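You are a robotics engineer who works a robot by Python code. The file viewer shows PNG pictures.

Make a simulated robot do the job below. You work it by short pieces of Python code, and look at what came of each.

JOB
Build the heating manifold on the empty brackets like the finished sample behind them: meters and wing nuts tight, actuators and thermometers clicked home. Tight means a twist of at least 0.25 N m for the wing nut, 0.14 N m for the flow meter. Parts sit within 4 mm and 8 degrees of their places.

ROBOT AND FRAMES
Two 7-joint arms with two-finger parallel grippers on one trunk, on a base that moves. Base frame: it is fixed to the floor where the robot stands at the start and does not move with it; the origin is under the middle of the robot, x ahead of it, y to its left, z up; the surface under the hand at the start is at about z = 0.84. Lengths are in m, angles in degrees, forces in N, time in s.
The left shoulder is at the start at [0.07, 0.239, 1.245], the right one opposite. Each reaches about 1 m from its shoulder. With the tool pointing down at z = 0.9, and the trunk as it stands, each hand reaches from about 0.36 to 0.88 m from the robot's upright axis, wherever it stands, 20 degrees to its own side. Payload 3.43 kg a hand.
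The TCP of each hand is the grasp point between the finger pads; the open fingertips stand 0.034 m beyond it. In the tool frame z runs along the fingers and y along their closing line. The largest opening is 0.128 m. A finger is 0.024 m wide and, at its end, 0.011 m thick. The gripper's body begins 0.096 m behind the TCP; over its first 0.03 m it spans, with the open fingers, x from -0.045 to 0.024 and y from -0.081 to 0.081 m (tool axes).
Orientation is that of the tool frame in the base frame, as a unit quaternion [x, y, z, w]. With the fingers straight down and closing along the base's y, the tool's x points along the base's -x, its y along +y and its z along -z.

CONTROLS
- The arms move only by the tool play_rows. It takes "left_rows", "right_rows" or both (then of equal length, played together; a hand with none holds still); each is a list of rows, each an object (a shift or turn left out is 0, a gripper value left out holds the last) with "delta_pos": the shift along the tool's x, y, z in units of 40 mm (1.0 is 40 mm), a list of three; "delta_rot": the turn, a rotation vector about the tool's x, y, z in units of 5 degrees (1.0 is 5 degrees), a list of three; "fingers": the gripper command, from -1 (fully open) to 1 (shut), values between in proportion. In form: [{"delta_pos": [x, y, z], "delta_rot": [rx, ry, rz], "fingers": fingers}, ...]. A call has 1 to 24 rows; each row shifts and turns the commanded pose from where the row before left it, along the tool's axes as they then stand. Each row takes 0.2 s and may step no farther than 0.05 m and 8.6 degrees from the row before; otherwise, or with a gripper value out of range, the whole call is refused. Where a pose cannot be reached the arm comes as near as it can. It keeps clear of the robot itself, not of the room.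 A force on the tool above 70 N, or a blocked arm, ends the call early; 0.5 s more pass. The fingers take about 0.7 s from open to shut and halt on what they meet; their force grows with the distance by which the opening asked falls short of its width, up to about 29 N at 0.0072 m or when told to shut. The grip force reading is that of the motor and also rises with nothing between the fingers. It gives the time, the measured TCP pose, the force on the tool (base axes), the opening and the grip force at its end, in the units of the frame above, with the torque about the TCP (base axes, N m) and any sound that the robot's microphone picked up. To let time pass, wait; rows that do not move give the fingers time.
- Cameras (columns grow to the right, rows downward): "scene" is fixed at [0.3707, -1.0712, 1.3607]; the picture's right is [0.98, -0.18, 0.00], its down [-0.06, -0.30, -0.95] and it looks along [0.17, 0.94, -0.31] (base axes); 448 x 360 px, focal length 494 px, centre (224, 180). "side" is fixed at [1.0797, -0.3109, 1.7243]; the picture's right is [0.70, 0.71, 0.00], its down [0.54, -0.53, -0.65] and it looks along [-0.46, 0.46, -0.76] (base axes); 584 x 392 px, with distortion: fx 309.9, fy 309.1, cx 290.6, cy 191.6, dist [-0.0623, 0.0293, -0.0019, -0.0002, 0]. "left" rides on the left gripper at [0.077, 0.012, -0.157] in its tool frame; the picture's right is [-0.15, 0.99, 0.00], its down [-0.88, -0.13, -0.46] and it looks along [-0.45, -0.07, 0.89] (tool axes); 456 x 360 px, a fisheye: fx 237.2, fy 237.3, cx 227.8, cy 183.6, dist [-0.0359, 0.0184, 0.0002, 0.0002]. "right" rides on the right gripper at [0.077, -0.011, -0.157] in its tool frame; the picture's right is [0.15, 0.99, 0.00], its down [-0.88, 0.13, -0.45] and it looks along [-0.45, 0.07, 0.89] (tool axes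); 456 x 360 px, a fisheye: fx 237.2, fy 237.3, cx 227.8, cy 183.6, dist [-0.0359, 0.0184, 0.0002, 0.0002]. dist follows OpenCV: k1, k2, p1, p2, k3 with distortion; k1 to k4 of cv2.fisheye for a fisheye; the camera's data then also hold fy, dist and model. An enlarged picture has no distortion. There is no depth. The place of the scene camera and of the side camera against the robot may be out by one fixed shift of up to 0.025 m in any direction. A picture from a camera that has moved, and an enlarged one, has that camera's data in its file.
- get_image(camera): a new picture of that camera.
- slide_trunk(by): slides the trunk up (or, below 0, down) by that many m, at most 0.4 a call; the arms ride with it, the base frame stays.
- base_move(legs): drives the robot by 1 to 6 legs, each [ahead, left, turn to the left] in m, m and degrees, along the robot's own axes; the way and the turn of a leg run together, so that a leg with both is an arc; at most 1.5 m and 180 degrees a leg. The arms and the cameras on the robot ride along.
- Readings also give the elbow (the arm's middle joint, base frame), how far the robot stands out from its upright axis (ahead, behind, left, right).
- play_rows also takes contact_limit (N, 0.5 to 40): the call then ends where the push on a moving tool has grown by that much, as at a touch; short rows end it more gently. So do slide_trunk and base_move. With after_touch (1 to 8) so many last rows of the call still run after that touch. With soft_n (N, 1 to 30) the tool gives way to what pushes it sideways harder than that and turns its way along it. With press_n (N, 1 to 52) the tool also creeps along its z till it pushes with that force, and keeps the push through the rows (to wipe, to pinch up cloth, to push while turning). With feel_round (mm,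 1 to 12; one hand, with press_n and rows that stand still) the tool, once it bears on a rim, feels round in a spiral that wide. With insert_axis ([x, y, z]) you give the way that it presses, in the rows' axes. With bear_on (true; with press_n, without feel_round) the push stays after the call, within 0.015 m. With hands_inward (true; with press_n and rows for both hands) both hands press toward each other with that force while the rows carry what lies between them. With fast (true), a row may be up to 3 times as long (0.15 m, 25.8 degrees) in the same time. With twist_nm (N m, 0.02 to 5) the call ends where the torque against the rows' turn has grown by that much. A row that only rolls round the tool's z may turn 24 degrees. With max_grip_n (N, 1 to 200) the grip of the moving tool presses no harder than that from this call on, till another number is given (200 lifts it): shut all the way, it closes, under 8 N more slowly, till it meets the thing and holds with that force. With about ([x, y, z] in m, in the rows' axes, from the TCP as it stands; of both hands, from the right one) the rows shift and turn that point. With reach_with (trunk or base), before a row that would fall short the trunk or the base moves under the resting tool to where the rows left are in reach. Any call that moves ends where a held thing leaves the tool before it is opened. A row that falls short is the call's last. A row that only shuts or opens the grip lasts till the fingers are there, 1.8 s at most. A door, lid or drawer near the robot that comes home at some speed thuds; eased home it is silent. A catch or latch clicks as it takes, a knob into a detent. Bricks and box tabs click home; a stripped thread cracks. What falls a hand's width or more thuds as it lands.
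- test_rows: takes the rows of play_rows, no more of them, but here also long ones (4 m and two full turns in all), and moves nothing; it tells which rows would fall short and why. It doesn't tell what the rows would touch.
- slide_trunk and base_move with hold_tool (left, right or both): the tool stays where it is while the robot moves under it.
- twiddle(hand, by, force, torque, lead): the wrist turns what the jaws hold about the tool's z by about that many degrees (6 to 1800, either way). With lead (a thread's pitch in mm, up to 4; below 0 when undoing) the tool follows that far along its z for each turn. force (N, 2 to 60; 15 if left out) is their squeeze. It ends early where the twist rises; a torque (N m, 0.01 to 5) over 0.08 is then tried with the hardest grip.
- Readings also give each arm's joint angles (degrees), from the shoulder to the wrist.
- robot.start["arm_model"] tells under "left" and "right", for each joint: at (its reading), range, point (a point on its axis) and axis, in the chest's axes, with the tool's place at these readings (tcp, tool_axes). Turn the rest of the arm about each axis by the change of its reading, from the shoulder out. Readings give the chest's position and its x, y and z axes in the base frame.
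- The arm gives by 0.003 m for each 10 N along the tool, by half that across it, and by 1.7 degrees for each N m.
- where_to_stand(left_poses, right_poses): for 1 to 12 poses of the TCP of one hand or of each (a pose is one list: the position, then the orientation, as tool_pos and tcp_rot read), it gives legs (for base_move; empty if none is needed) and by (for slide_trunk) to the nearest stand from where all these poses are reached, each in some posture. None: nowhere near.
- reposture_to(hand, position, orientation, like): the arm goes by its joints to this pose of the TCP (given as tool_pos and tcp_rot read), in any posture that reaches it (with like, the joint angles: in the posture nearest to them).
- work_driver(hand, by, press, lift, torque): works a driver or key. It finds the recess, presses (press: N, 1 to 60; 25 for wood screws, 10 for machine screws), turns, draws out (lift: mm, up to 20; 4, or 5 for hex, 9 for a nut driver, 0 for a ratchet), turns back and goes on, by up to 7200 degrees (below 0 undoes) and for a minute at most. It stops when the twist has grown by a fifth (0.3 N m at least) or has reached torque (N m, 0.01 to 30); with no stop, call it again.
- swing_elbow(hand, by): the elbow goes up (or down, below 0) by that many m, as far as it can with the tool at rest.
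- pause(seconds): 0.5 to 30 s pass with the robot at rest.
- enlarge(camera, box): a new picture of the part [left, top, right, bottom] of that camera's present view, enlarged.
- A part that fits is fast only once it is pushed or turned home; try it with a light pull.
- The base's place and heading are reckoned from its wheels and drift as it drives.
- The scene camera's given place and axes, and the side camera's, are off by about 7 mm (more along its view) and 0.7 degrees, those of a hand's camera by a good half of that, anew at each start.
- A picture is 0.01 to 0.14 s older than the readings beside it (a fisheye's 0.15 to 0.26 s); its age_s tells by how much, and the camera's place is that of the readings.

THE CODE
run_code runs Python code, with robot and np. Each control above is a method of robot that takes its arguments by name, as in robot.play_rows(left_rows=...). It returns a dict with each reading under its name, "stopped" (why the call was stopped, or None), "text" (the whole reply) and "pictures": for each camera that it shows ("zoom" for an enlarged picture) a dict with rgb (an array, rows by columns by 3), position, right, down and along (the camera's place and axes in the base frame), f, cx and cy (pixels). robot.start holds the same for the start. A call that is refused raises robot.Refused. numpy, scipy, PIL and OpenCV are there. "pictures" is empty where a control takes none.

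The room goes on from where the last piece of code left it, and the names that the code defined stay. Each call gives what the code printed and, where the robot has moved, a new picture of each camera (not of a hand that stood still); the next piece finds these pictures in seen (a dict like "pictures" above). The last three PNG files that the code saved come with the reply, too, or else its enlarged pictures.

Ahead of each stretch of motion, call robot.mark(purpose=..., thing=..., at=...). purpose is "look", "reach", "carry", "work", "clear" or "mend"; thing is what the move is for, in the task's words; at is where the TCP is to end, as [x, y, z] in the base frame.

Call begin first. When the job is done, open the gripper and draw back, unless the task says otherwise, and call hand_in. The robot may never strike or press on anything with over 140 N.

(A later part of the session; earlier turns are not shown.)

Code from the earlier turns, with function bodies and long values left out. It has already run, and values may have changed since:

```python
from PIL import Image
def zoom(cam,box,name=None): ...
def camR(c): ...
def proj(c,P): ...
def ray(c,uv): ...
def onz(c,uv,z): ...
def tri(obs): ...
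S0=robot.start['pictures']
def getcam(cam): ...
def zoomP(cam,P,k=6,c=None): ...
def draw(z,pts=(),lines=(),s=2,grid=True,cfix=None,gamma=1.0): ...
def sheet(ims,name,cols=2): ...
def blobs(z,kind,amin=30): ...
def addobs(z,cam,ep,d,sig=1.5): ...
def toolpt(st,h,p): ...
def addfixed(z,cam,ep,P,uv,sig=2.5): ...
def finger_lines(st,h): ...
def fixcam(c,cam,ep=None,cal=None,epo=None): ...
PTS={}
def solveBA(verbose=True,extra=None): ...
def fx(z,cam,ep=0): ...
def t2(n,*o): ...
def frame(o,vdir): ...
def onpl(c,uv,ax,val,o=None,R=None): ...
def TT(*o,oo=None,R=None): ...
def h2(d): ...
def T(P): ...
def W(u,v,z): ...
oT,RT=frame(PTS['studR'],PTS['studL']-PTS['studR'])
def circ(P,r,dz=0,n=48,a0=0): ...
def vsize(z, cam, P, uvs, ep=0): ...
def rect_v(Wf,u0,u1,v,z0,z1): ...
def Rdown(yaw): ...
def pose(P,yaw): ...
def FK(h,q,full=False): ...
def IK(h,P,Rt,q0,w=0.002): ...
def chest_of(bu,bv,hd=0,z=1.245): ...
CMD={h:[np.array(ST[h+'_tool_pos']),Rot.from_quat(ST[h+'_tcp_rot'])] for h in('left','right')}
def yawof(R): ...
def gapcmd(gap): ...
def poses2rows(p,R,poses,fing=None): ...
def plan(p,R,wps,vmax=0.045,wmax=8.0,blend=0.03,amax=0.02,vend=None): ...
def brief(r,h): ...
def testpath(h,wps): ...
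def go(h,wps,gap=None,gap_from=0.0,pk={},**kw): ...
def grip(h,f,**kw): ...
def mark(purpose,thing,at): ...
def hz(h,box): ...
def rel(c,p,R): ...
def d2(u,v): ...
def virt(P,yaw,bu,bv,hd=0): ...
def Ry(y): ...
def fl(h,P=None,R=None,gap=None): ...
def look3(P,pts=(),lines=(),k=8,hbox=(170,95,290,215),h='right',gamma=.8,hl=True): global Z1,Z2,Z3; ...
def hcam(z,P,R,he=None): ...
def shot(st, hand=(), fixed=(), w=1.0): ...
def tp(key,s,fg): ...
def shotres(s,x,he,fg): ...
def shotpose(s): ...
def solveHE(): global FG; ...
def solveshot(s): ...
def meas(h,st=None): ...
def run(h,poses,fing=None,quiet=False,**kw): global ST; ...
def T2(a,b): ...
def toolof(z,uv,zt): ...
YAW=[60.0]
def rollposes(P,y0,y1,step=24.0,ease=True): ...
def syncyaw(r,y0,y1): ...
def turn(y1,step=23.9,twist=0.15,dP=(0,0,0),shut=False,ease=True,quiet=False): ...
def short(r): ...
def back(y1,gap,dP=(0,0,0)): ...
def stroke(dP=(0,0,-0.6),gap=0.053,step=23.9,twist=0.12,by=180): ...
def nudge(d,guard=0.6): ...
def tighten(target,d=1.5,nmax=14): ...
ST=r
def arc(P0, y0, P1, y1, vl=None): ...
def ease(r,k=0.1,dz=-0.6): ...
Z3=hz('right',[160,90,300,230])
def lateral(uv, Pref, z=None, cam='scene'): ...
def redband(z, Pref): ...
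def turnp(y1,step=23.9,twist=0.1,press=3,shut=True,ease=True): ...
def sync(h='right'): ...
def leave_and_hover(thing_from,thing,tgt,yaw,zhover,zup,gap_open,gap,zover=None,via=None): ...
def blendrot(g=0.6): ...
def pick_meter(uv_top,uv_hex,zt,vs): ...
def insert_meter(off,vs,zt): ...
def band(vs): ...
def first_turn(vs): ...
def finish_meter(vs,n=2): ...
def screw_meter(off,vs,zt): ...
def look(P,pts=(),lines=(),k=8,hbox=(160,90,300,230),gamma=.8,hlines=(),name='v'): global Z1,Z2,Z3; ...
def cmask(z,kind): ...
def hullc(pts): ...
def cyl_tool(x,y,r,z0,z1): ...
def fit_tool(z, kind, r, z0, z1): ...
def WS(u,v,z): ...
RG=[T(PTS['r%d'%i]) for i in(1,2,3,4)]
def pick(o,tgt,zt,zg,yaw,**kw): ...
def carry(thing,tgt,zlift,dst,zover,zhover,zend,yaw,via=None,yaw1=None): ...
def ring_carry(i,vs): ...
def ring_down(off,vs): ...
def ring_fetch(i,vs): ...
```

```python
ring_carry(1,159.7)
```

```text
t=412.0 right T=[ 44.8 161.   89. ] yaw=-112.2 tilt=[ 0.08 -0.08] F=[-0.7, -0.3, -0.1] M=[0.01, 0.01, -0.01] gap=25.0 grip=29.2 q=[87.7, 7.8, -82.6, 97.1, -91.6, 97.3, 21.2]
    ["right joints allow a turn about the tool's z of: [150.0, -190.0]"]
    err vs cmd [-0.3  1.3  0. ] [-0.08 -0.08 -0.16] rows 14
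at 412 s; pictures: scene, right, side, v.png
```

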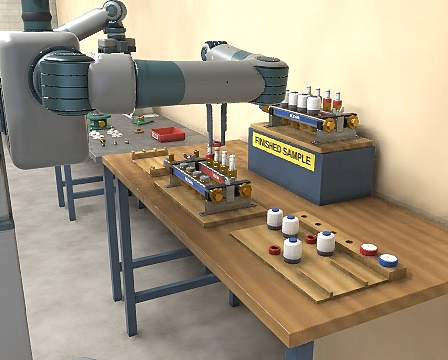

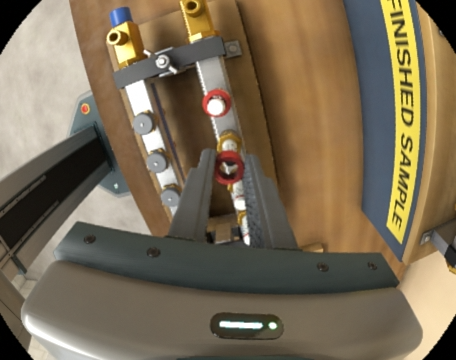

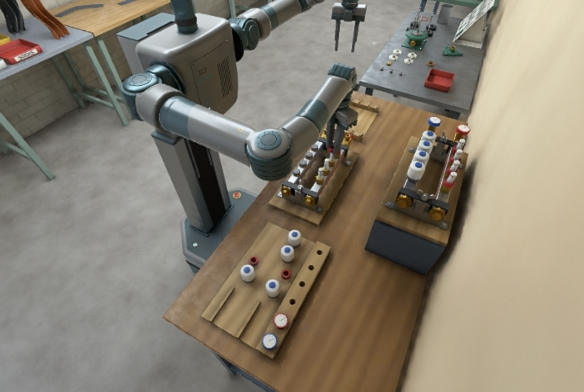

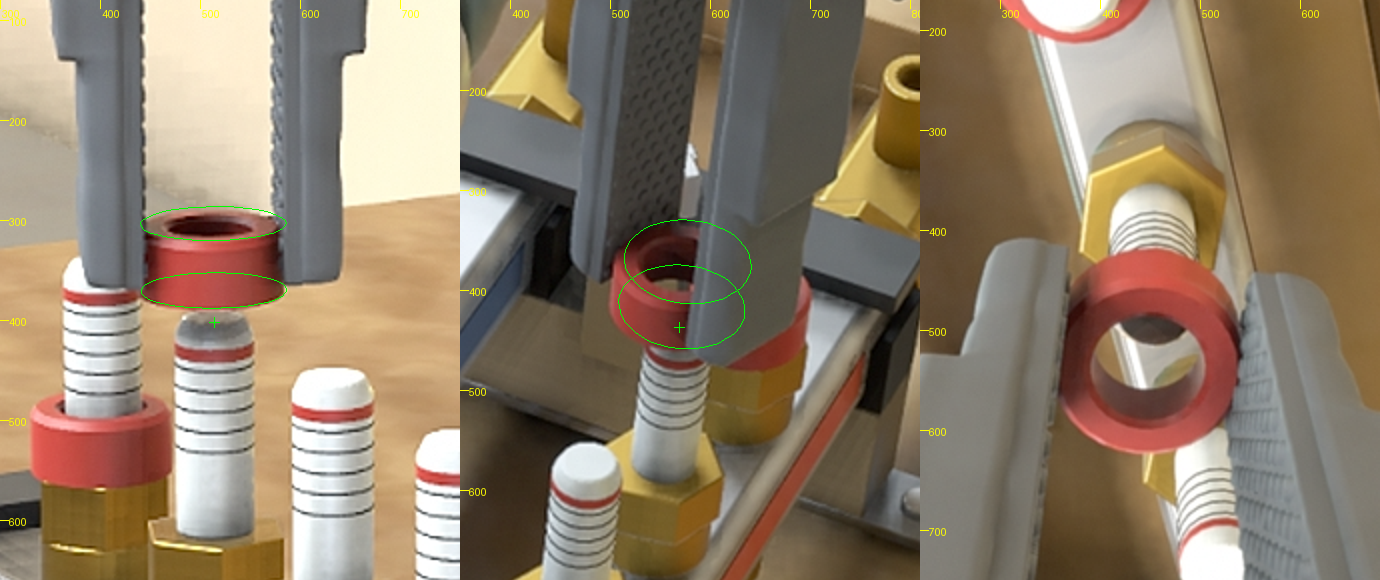

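```python
def solve_off(scene_mm,side_mm,P):
    A=[]
    for cam in('scene','side'):
        c=fx(S0[cam],cam)
        if cam=='scene': n=P-c['position']; n[2]=0; n/=np.linalg.norm(n); A.append((RT@np.array([n[1],-n[0],0]))[:2])
        else:
            g=np.array([proj(c,P+RT[i]*0.001)[0]-proj(c,P)[0] for i in(0,1)]); A.append(g/np.linalg.norm(g))
    return np.linalg.solve(np.array(A),[scene_mm,side_mm])
off=solve_off(-0.7,-1.6,W(45,160,55)); print(off)
ring_down(off,159.7)
```

```text
[-1.2897 -1.0512]
t=413.5 T=[ 47.1 161.5  82.5] cmd=[ 45.1 159.7  82.5] yaw=-112.0 Fuvz=[ 0.   2.5 -0.1] M=[0.07, 0.03, -0.04] gap=25.0 grip=29.0 j7=20.9 ["stopped in row 5 (right hand): the force on the tool changed by as much as was asked; the commanded pose now lies on the row's line, as far along as the tool got"]
at 413 s; pictures: scene, right, side, v.png
```

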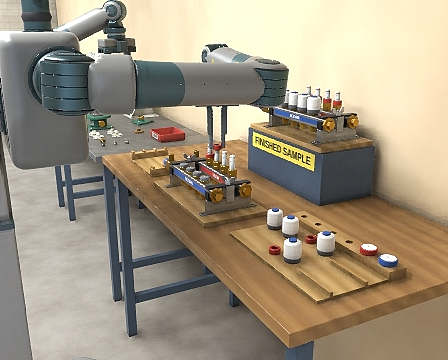

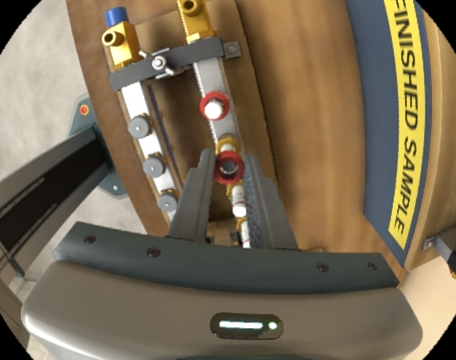

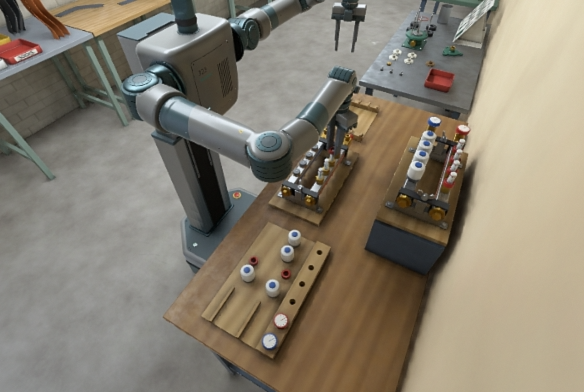

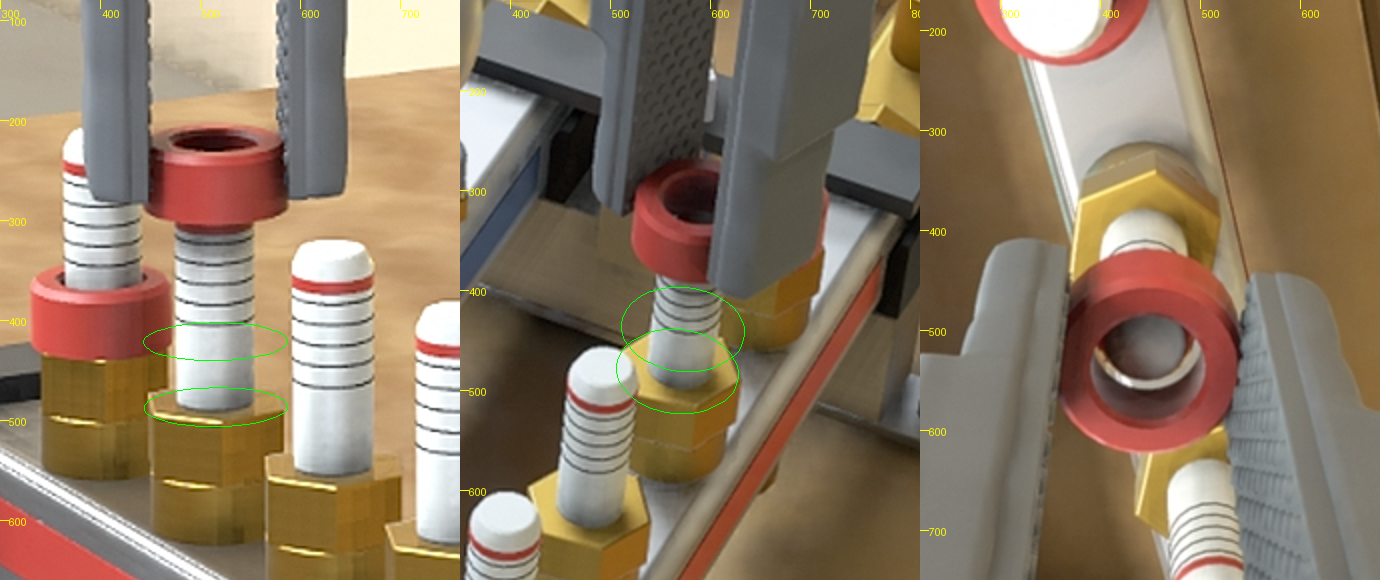

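```python
CMD['right'][0]=W(45.2,158.8,82.0)
vs=159.7
r=go('right',[(W(45.1,vs,81.8),Ry(-112),0.001),(W(45.1,vs,78),Ry(-112),0.002),(W(45.1,vs,45),Ry(-112)),(W(45.1,vs,36),Ry(-112),0.003)],pk=dict(vmax=0.005,blend=0.0003,amax=0.01),contact_limit=8,quiet=True); short(r)
look(W(45,vs,20),lines=[circ(W(45.1,vs,3.3),13.8),circ(W(45.1,vs,16.3),13.8)])
```

```text
t=416.7 T=[ 48.  162.3  41.3] cmd=[ 45.1 159.7  41.3] yaw=-112.0 Fuvz=[-1.5  1.1  1.6] M=[-0.02, 0.03, 0.0] gap=25.0 grip=28.8 j7=20.4 ["stopped in row 13 (right hand): the force on the tool changed by as much as was asked; the commanded pose now lies on the row's line, as far along as the tool got"]
at 417 s; pictures: scene, right, side, v.png
```

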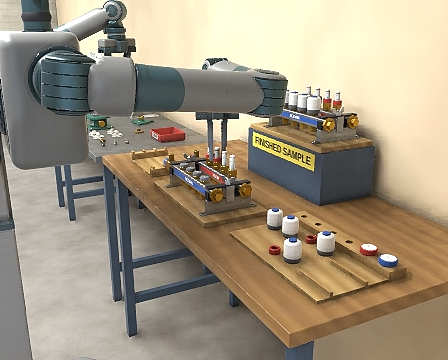

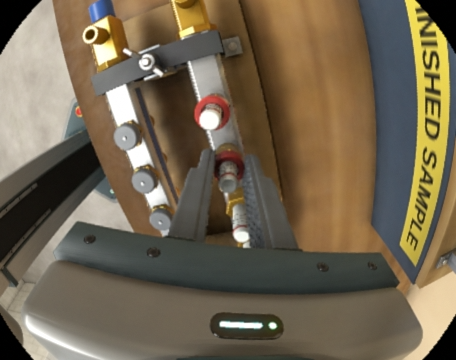

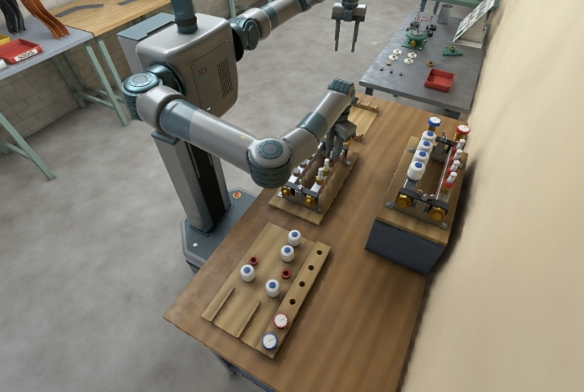

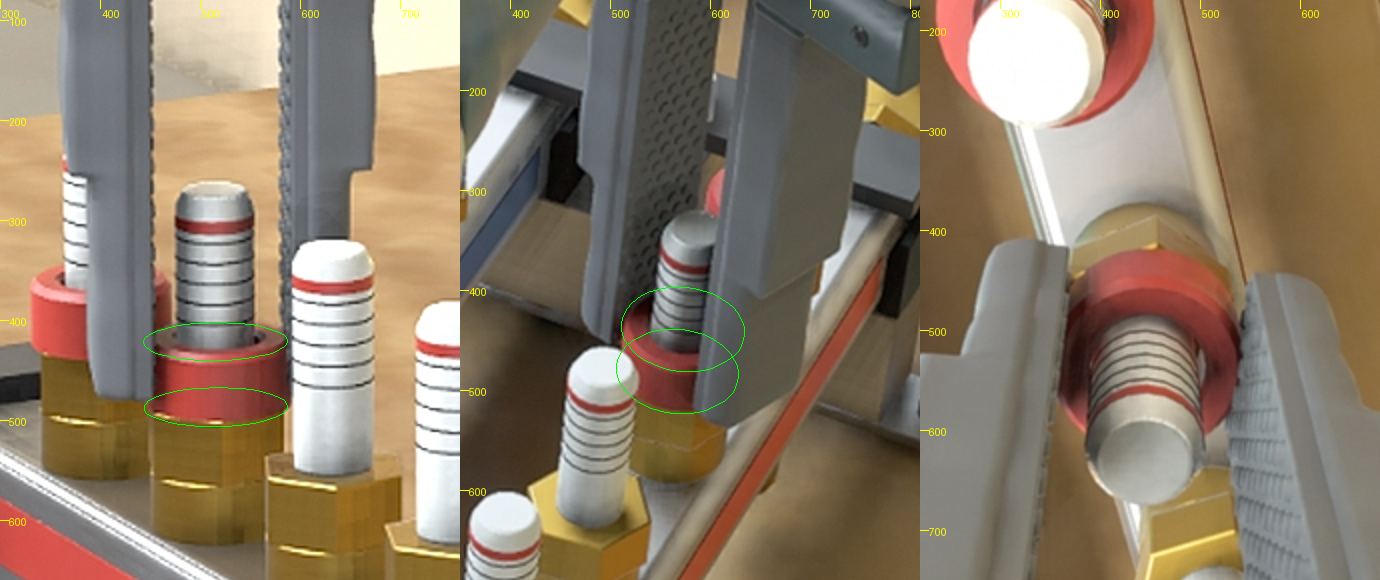

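```python
def ring_fetch(i,vs):
    r=leave_and_hover('red ring','red ring',RG[i],-112,-46,106,0.038,0.038,zover=45)
    zt=0.5*(T(meas('right')[0])[2]-46)
    Zh=hz('right',[160,90,300,230]); o,ar=fit_tool(Zh,'red',13.8,zt+87.7,zt+100.7); print('ring in hand axes',o,ar,zt)
    if np.abs(o).max()>5 or not 0.8<ar<1.15: look(W(*RG[i])); return False
    pick(o*0.8,RG[i],zt,-63.6,-112)
    if not 0.0235<ST['right_finger_gap']<0.029: look(W(*RG[i])); return False
    ring_carry(i,vs); return True
ring_fetch(2,109.7)
```

```text
t=422.3 right T=[ -18.  -274.1  -46.3] yaw=-111.7 tilt=[0.01 0.32] F=[-0.4, -0.4, -0.4] M=[0.0, -0.02, -0.03] gap=38.2 grip=0.0 q=[70.9, 67.1, -84.8, 121.5, -102.9, 82.9, -13.6]
    ["right joints allow a turn about the tool's z of: [180.0, -160.0]"]
    err vs cmd [ 2.3  0.3 -0.3] [ 0.32 -0.02  0.33] rows 16
ring in hand axes [-0.3685 -1.3775] 0.9624489790731872 -46.13947797379684
t=424.3 T=[ -17.3 -273.6  -64.7] cmd=[ -20.3 -274.4  -63.6] yaw=-112.0 Fuvz=[-0.2 -0.1  0. ] M=[0.0, -0.01, 0.02] gap=25.0 grip=29.1 j7=-12.7 
t=428.5 right T=[ 44.6 109.5  86.4] yaw=-112.1 tilt=[ 0.15 -0.33] F=[-0.1, -0.8, -0.8] M=[0.02, 0.01, 0.0] gap=25.0 grip=28.3 q=[87.3, 14.4, -82.4, 102.5, -91.4, 97.5, 19.8]
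    ["right joints allow a turn about the tool's z of: [150.0, -190.0]"]
    err vs cmd [-0.5 -0.2 -2.6] [-0.33 -0.15 -0.07] rows 14
at 429 s; pictures: scene, right, side, v.png
```

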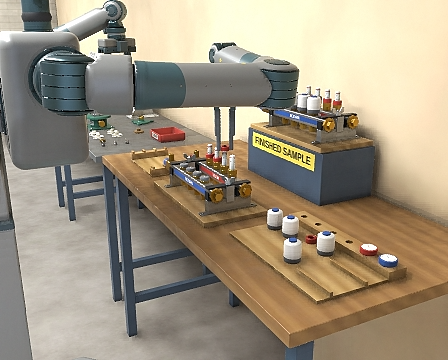

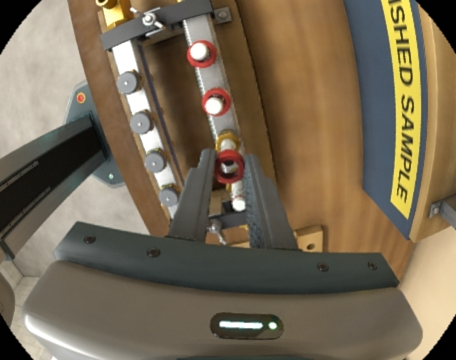

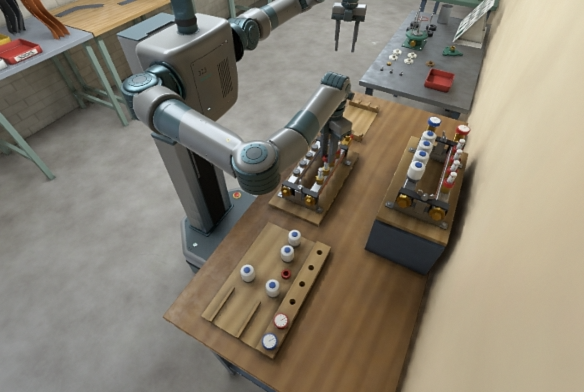

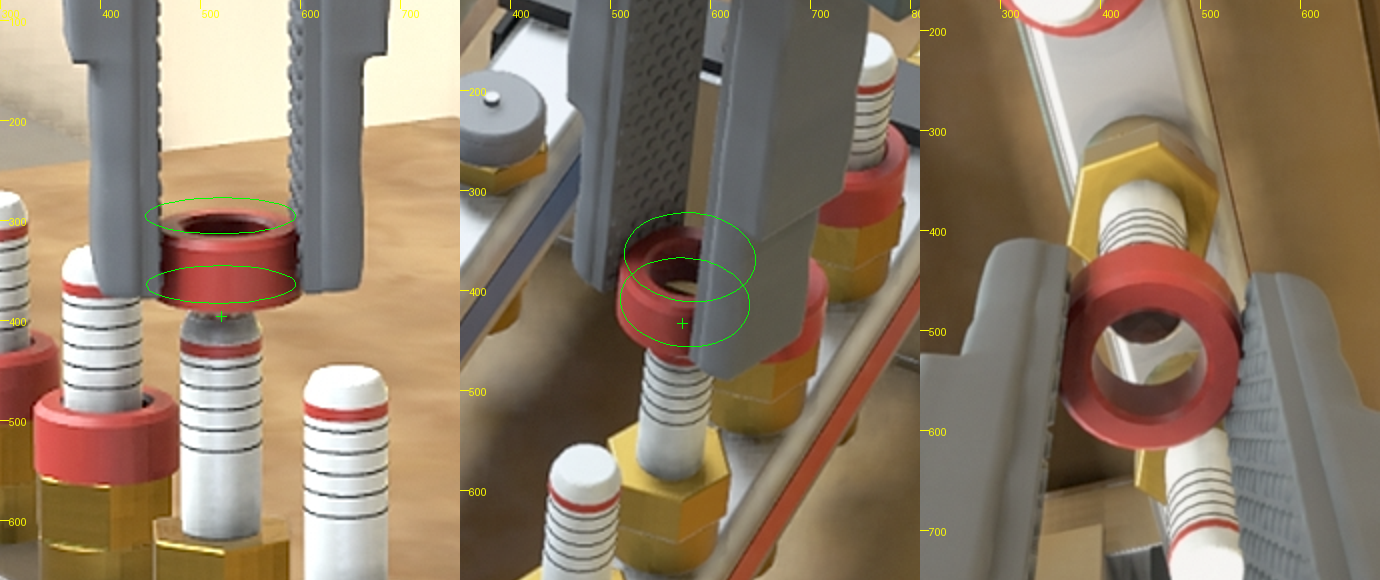

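```python
def ring_down(off,vs,z=89):
    CMD['right'][0]=W(45.1+off[0],vs+off[1],z)
    r=go('right',[(W(45.1,vs,z-1),Ry(-112),0.002),(W(45.1,vs,79),Ry(-112),0.003),(W(45.1,vs,45),Ry(-112)),(W(45.1,vs,36),Ry(-112),0.003)],pk=dict(vmax=0.005,blend=0.0005,amax=0.01),contact_limit=9,quiet=True); short(r)
    look(W(45,vs,20),lines=[circ(W(45.1,vs,3.3),13.8),circ(W(45.1,vs,16.3),13.8)])
ring_down((0.7,-2.7),109.7,87.8)
```

```text
t=432.1 T=[ 45.2 112.7  39.8] cmd=[ 45.1 109.7  39.8] yaw=-112.0 Fuvz=[-0.8 -1.   1.3] M=[0.02, -0.03, 0.02] gap=25.0 grip=28.8 j7=19.5 ["stopped in row 14 (right hand): the force on the tool changed by as much as was asked; the commanded pose now lies on the row's line, as far along as the tool got"]
at 432 s; pictures: scene, right, side, v.png
```

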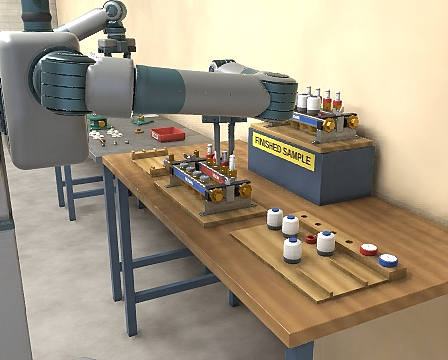

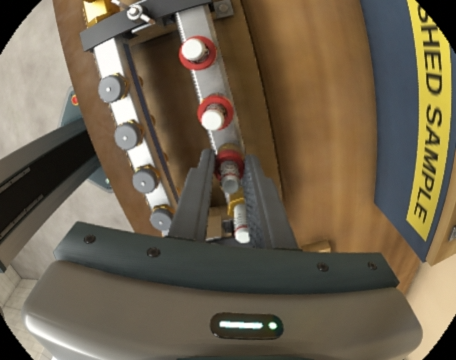

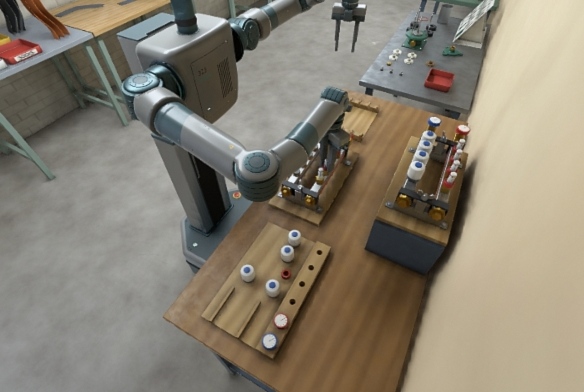

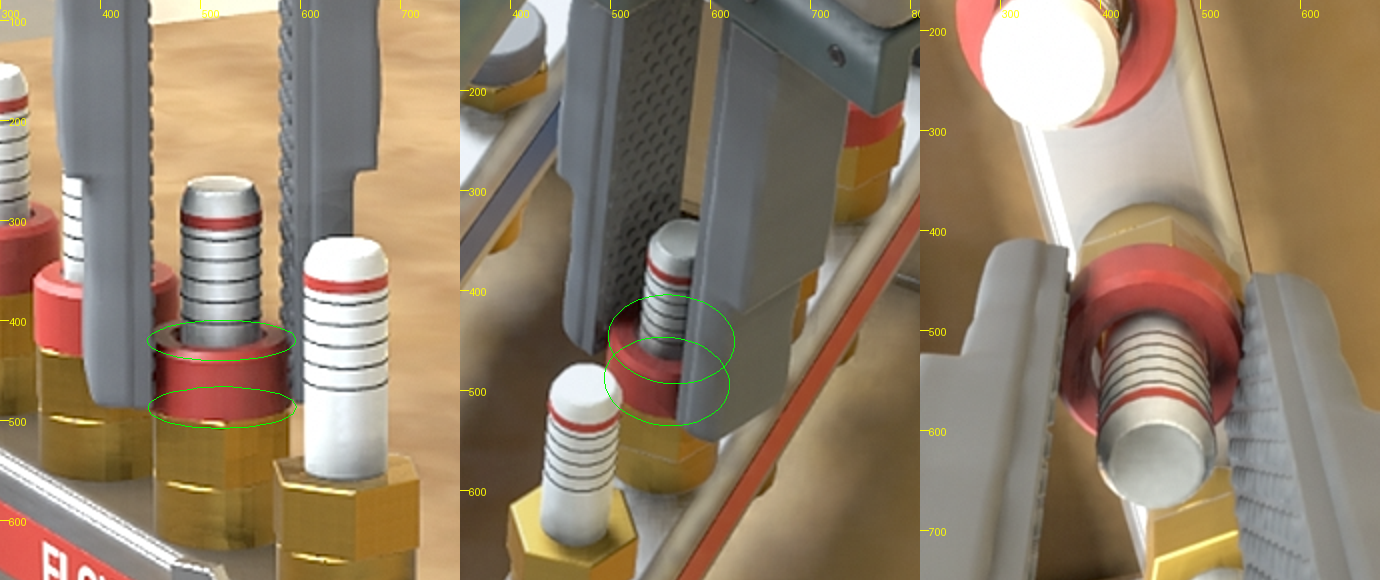

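```python
DR=RT.T@np.array([0.2,0.9,1.2])/1000
ring_fetch(3,59.8)
```

```text
t=436.4 right T=[  92.  -266.7  -46.2] yaw=-111.9 tilt=[0.09 0.24] F=[1.5, 0.2, 0.4] M=[-0.02, 0.04, 0.0] gap=38.1 grip=0.0 q=[73.7, 55.5, -83.2, 101.8, -100.5, 84.9, -22.0]
    ["right joints allow a turn about the tool's z of: [190.0, -150.0]"]
    err vs cmd [ 1.6 -1.2 -0.2] [ 0.24 -0.09  0.09] rows 15
ring in hand axes [-3.3299 -0.0718] 0.9556794250056689 -46.089477973796846
t=438.2 T=[  91.9 -268.4  -64.6] cmd=[  90.4 -265.6  -63.6] yaw=-112.0 Fuvz=[-0.1  0.1  0.6] M=[0.02, -0.01, -0.01] gap=26.2 grip=28.7 j7=-22.5 
t=441.8 right T=[45.7 57.7 88.1] yaw=-111.9 tilt=[0.09 0.24] F=[-0.8, 0.3, 0.7] M=[0.01, -0.01, 0.01] gap=26.2 grip=28.9 q=[87.4, 21.2, -81.7, 107.2, -90.4, 97.5, 17.7]
    ["right joints allow a turn about the tool's z of: [150.0, -180.0]"]
    err vs cmd [ 0.6 -2.1 -0.9] [ 0.24 -0.09  0.09] rows 13
at 442 s; pictures: scene, right, side, v.png
```

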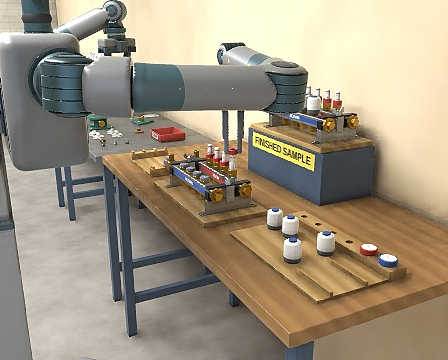

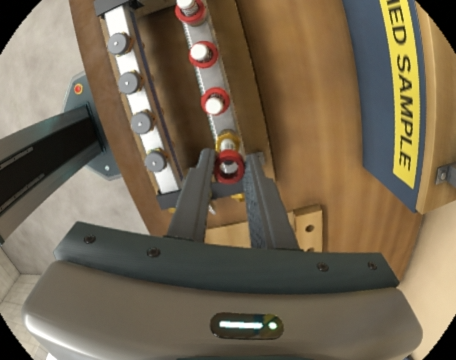

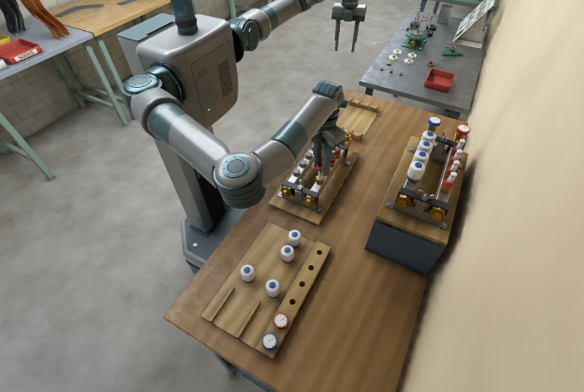

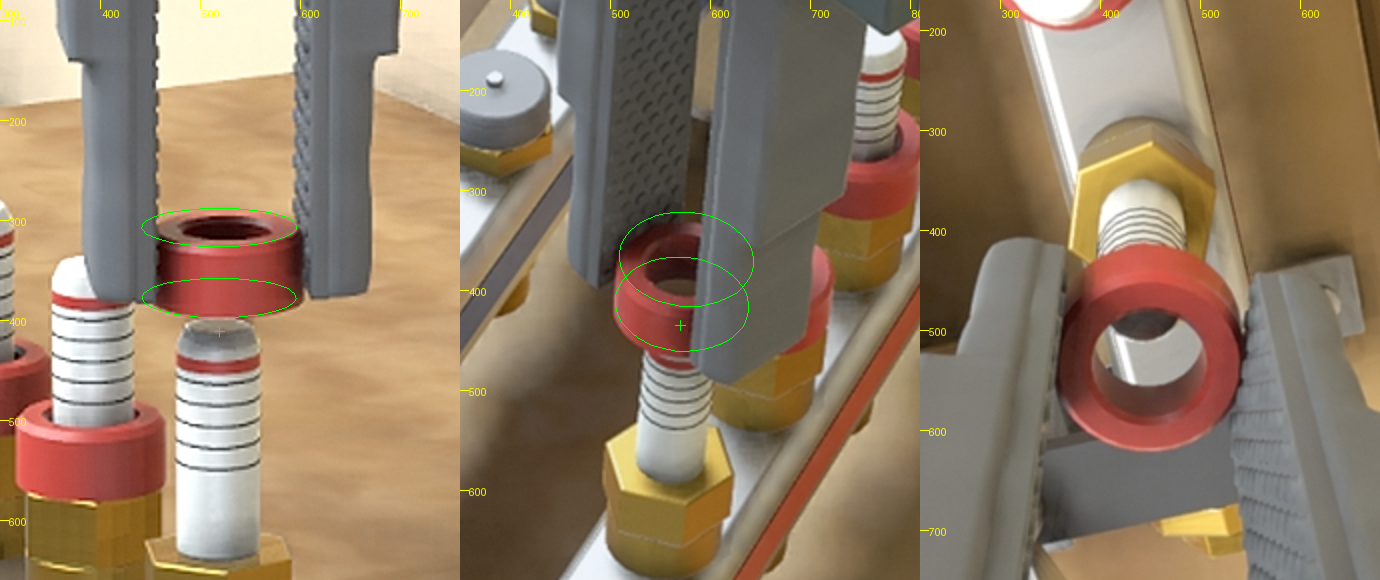

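```python
print(T(CMD['right'][0]), YAW)
ring_down((1.1,-2.5),59.8,88.7)
```

```text
[45.1 59.8 89. ] [-112]
t=445.1 T=[44.2 59.2 40.9] cmd=[45.1 59.8 36. ] yaw=-112.0 Fuvz=[1.5 0.1 8.1] M=[0.06, 0.02, -0.03] gap=26.2 grip=29.8 j7=17.6
at 445 s; pictures: scene, right, side, v.png
```

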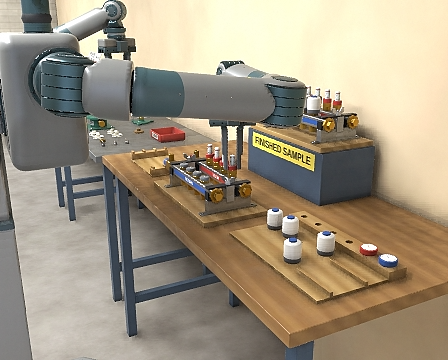

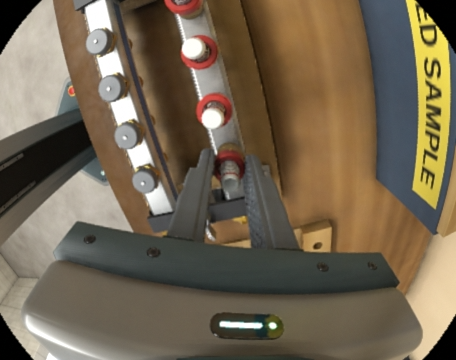

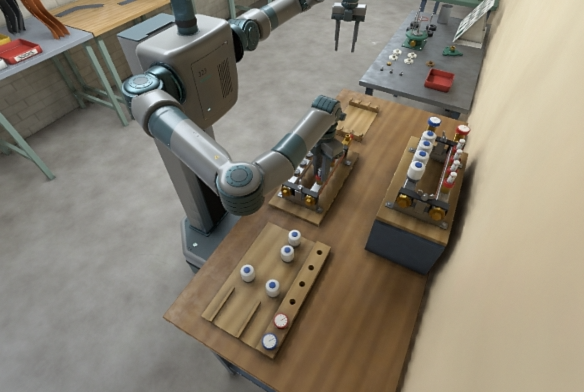

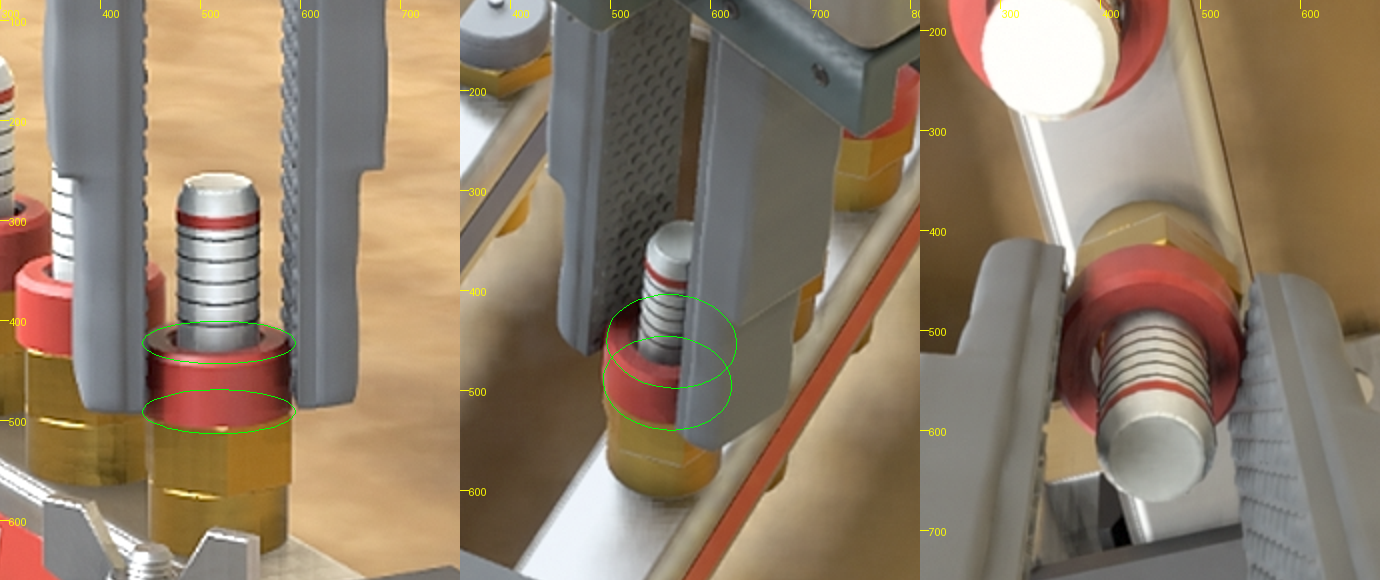

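```python
print({k:np.round(T(v),1) if np.shape(v)==(3,) else v for k,v in PTS.items()})
```

```text
{'a1': array([  59.2, -150.7,  -51.3]), 'a2': array([  65.9, -211.4,  -50.9]), 'a3': array([  -5.5, -325.2,  -50.6]), 'a4': array([  83.3, -330. ,  -50.9]), 'f1': array([-45.2, 486.8, -34. ]), 'f2': array([-45.3, 536.3, -34. ]), 'f3': array([-45.5, 587. , -34.4]), 'f4': array([-45.5, 636.5, -34.7]), 'fp': array([-45.8, 745.2, -24.3]), 'rp': array([ 44.4, 746.9, -25. ]), 'sLb': array([ 78.3, 269.6, -86.1]), 'sLf': array([-77.9, 269.1, -86. ]), 'sRb': array([ 78.3,  -0.3, -86. ]), 'sRf': array([-77.5,   0.1, -86.8]), 'studL': array([ -0.3, 269.5,   0.1]), 'studR': array([0., 0., 0.]), 'v1': array([ 44.9, 487.8, -29.2]), 'v2': array([ 45. , 537.3, -29.4]), 'v3': array([ 44.7, 587.5, -29.3]), 'v4': array([ 44.6, 637.4, -29.3]), 'c1': array([  26.9, -411.8,  -84.9]), 'c1bl': array([  92.5, -401. ,  -85.3]), 'c1br': array([  92.5, -422.6,  -85.1]), 'c1fl': array([ -38.2, -400.7,  -85.3]), 'c1fr': array([ -38.4, -422.3,  -85. ]), 'c2': array([  16.3, -459.8,  -85. ]), 'c2bl': array([  81.6, -446.6,  -85.4]), 'c2br': array([  82. , -468.2,  -85.1]), 'c2fl': array([ -49.6, -451.5,  -85.1]), 'c2fr': array([ -48.7, -472.8,  -84.9]), 'm1': array([ 149.3, -155. ,  -29.8]), 'm2': array([ 149.5, -214.3,  -30.1]), 'm3': array([ 149.3, -274. ,  -30. ]), 'm4': array([ 149.2, -333.6,  -30.6]), 'n1': array([-107.3, -167.2,  -97.1]), 'n1l': array([-101.8, -146.3,  -86.9]), 'n1r': array([-112.4, -188.2,  -86.8]), 'n2': array([-118.8, -252.1,  -97.3]), 'n2l': array([-120.5, -231. ,  -87.1]), 'n2r': array([-116.5, -273.7,  -87.1]), 'r1': array([  -1.2, -159.4,  -87.7]), 'r2': array([ -26.3, -222.6,  -87.5]), 'r3': array([ -20.3, -274.4,  -87.3]), 'r4': array([  90.4, -265.6,  -87.9]), 'tb': array([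 149.6, -458.9,  -70.3]), 'tr': array([ 149.5, -399.1,  -70.4]), 'F1': array([45.1, 59.8, -8.7]), 'V1': array([-44.4,  59.1,  -3.7]), 'F2': array([ 45.1, 109.7,  -8.7]), 'V2': array([-44.4, 109. ,  -3.7]), 'F3': array([ 45.1, 159.7,  -8.7]), 'V3': array([-44.4, 159. ,  -3.7]), 'F4': array([ 45.1, 209.7,  -8.7]), 'V4': array([-44.4, 209. ,  -3.7]), 'FP': array([ 45.3, 318.7,   0.6]), 'RP': array([-44.6, 318.8,   0.6])}
at 445 s; pictures: none, as the robot has not moved
```

```python
ims=[]
for cam,P,k in (('scene',WS(-44,110,10),6),('side',WS(-44,130,10),6),('scene',W(60,-230,-75),5),('side',W(60,-230,-75),5)):
    z=zoomP(cam,P,k=k); ims.append(Image.fromarray(z['rgb']))
    print(z['rgb'].shape)
sheet(ims[:2],'a',cols=2); sheet(ims[2:],'b',cols=2)
```

```text
(360, 448, 3)
(391, 584, 3)
(360, 448, 3)
(391, 584, 3)
at 445 s; pictures: a.png, b.png
```

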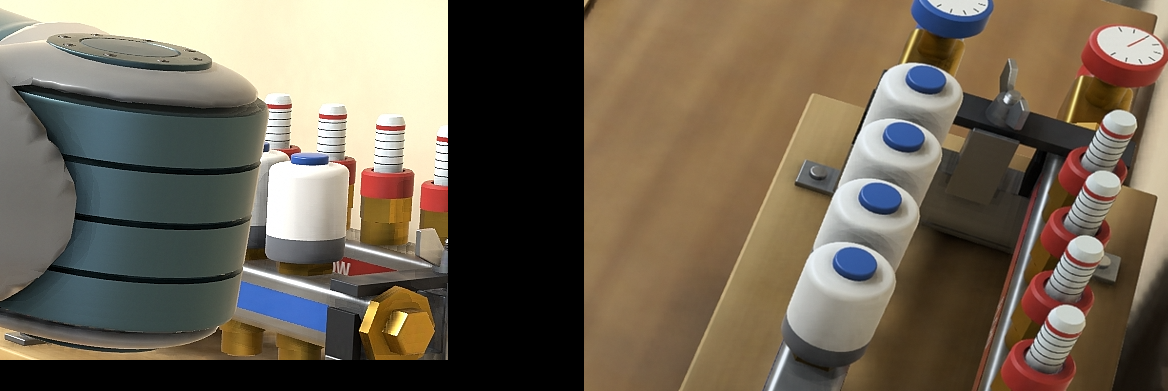

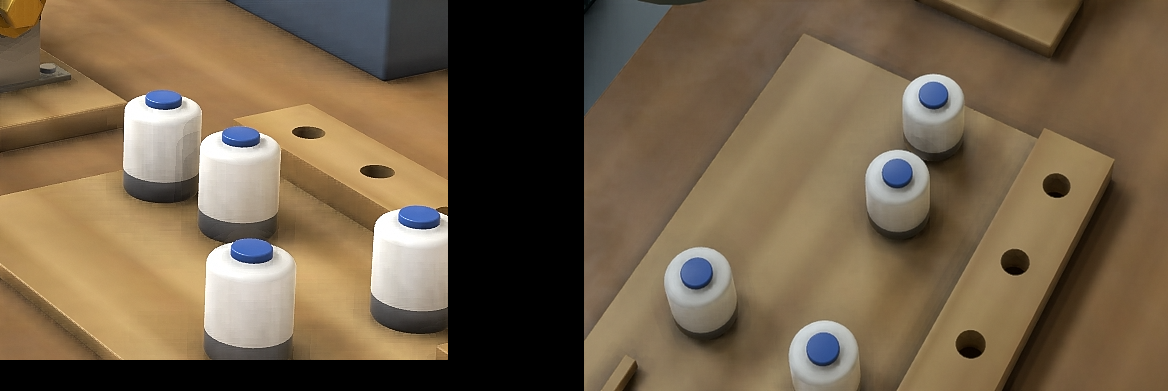

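```python
A={k:T(PTS[k])[:2] for k in('a1','a2','a3','a4')}
r=leave_and_hover('red ring','actuator',A['a1'],-90,-8,106,0.058,0.058,zover=70)
short(r)
def acyl(u,v,zb): return [circ(W(u,v,zb),20),circ(W(u,v,zb+50),9.3),circ(W(u,v,zb+42),20)]
look(W(*A['a1'],-55),lines=acyl(*A['a1'],-101)+fl('right'),k=6)
```

```text
t=448.8 right T=[  57.4 -150.5  -12. ] yaw=-89.6 tilt=[ 0.3  -0.36] F=[-0.2, 0.0, -0.2] M=[0.01, 0.01, 0.01] gap=58.1 grip=0.1 q=[78.1, 47.0, -84.5, 112.4, -99.3, 90.2, -25.3]
    ["right joints allow a turn about the tool's z of: [200.0, -140.0]"]
    err vs cmd [-1.8  0.2 -4. ] [-0.37 -0.3   0.35] rows 11
t=448.8 T=[  57.4 -150.5  -12. ] cmd=[  59.2 -150.7   -8. ] yaw=-90.0 Fuvz=[-0.2  0.1 -0.2] M=[0.01, 0.01, 0.01] gap=58.1 grip=0.1 j7=-25.3
at 449 s; pictures: scene, right, side, v.png
```

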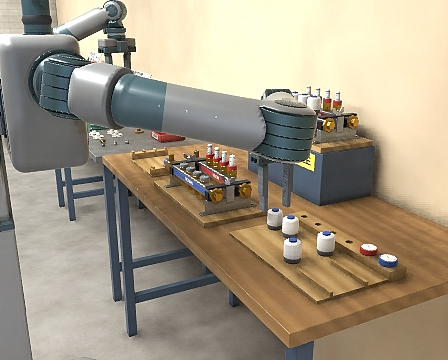

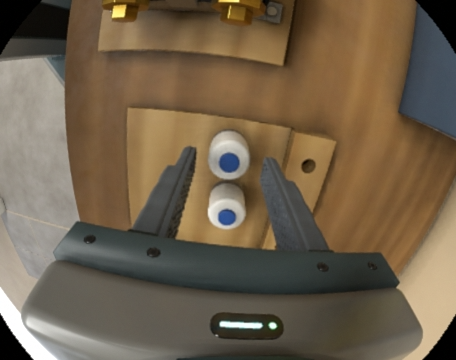

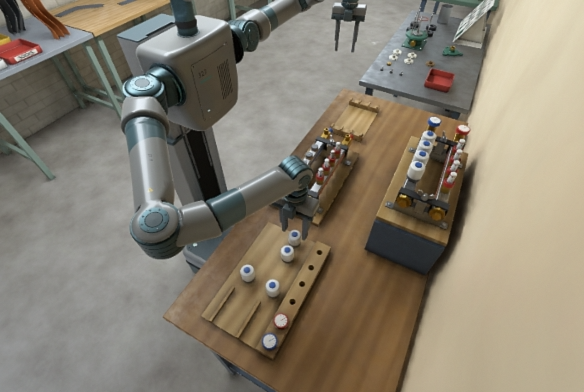

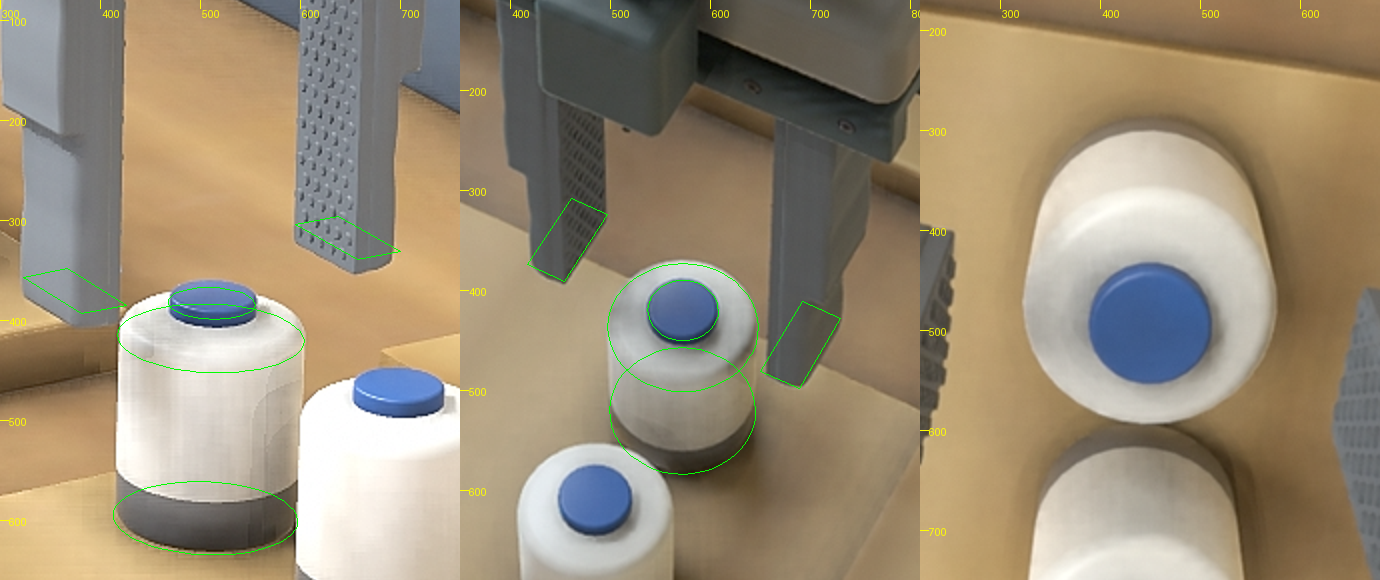

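```python
for zt in (37,39,41,43):
    print(zt, toolof(Z3,d2(450,496),zt), fit_tool(Z3,'blue',9.5,zt,zt+4))
print(T2((513,378),(572,417)))
print(T2((378,405),(453,391)), T2((655,352),(689,397)))
```

```text
37 [ 0.2252  0.1834 37.    ] (array([-0.3301,  0.2184]), 0.8805275472232692)
39 [-0.5775  0.312  39.    ] (array([-1.1283,  0.3459]), 0.8985066008169209)
41 [-1.3801  0.4407 41.    ] (array([-1.9265,  0.4733]), 0.9166674055513998)
43 [-2.1828  0.5693 43.    ] (array([-2.7248,  0.6007]), 0.9350100143549223)
(array([  59. , -151. ,  -49.5]), [0.2, 0.2])
(array([  25.1, -155.9,  -49.8]), [2.7, 2.7]) (array([  91.4, -142.5,  -45.8]), [10.2, 10.2])
at 449 s; pictures: none, as the robot has not moved
```

```python
r=pick((-0.7,0.3),A['a1'],-12,-55,-90)
look(W(*A['a1'],-70),lines=acyl(*A['a1'],-101)+fl('right'),k=6)
```

```text
t=451.1 T=[  59.6 -151.8  -54.6] cmd=[  59.2 -150.7  -55. ] yaw=-90.0 Fuvz=[-1.5 -0.8  0.6] M=[0.0, -0.02, 0.03] gap=39.0 grip=28.9 j7=-26.3
at 451 s; pictures: scene, right, side, v.png
```

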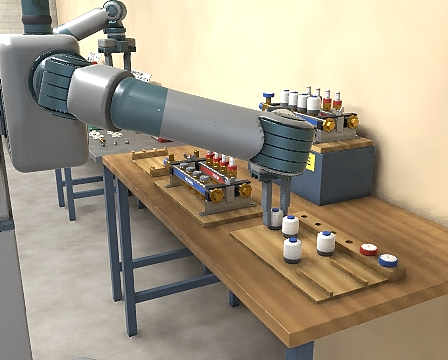

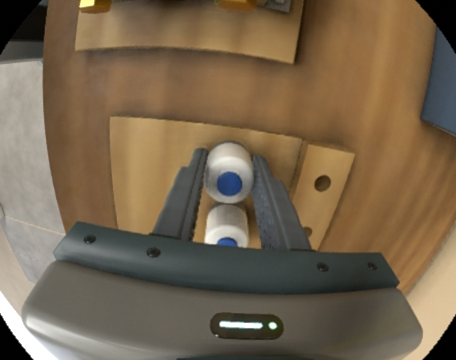

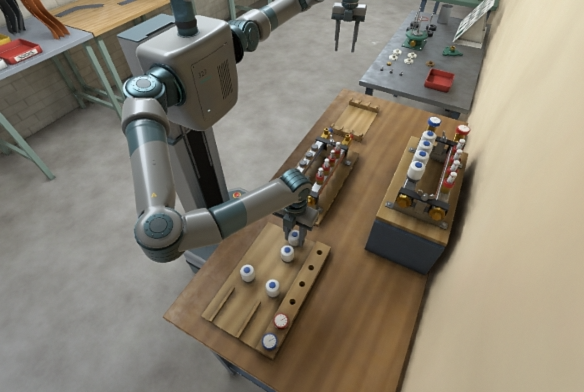

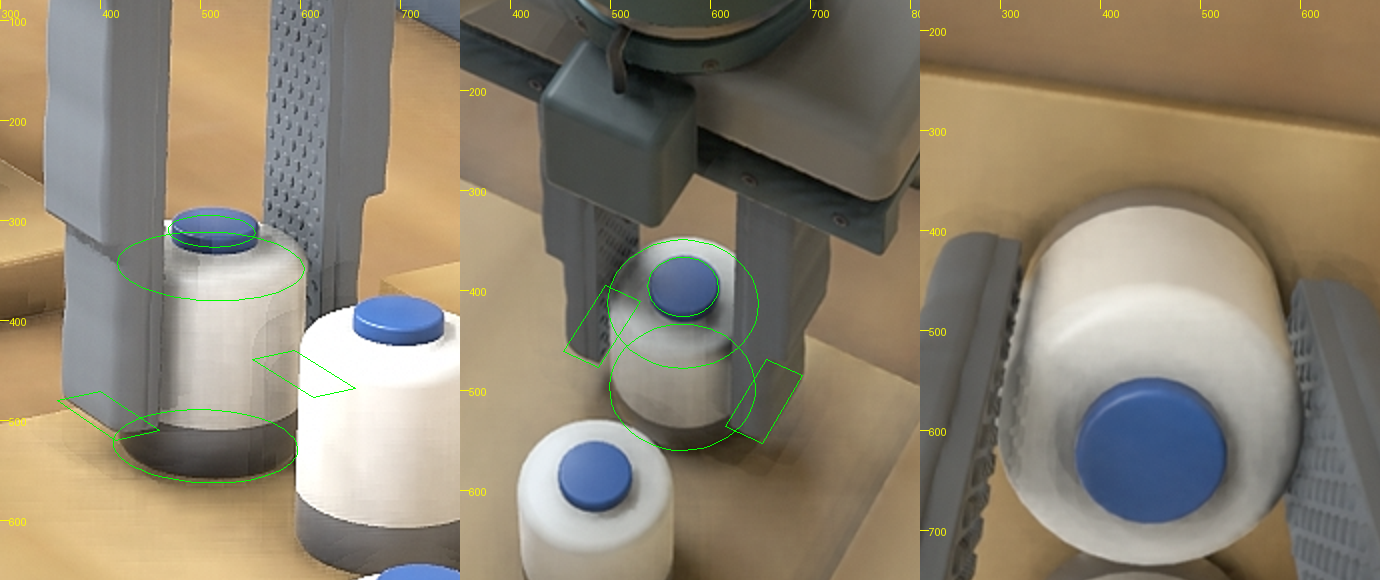

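```python
VV=[(-44.4,209.0),(-44.4,159.0),(-44.4,109.0),(-44.4,59.1)]
r=carry('actuator',A['a1'],45,VV[0],76,54,33,-90,via=[(W(-40,0,82),Ry(-90))])
short(r)
look(W(*VV[0],10),lines=acyl(*VV[0],7.5)+[circ(W(*VV[0],-7),12.5)],k=8)
```

```text
t=454.5 right T=[-43.9 208.2  56. ] yaw=-90.2 tilt=[-0.25  0.05] F=[0.0, 0.9, -0.8] M=[0.03, -0.02, 0.01] gap=38.9 grip=28.2 q=[84.8, 1.4, -84.9, 105.6, -93.8, 95.9, 13.9]
    ["right joints allow a turn about the tool's z of: [160.0, -180.0]"]
    err vs cmd [ 0.5 -0.8  2. ] [ 0.04  0.25 -0.22] rows 14
t=454.5 T=[-43.9 208.2  56. ] cmd=[-44.4 209.   54. ] yaw=-90.0 Fuvz=[ 0.3  0.9 -0.8] M=[0.03, -0.02, 0.01] gap=38.9 grip=28.2 j7=13.9
at 455 s; pictures: scene, right, side, v.png
```

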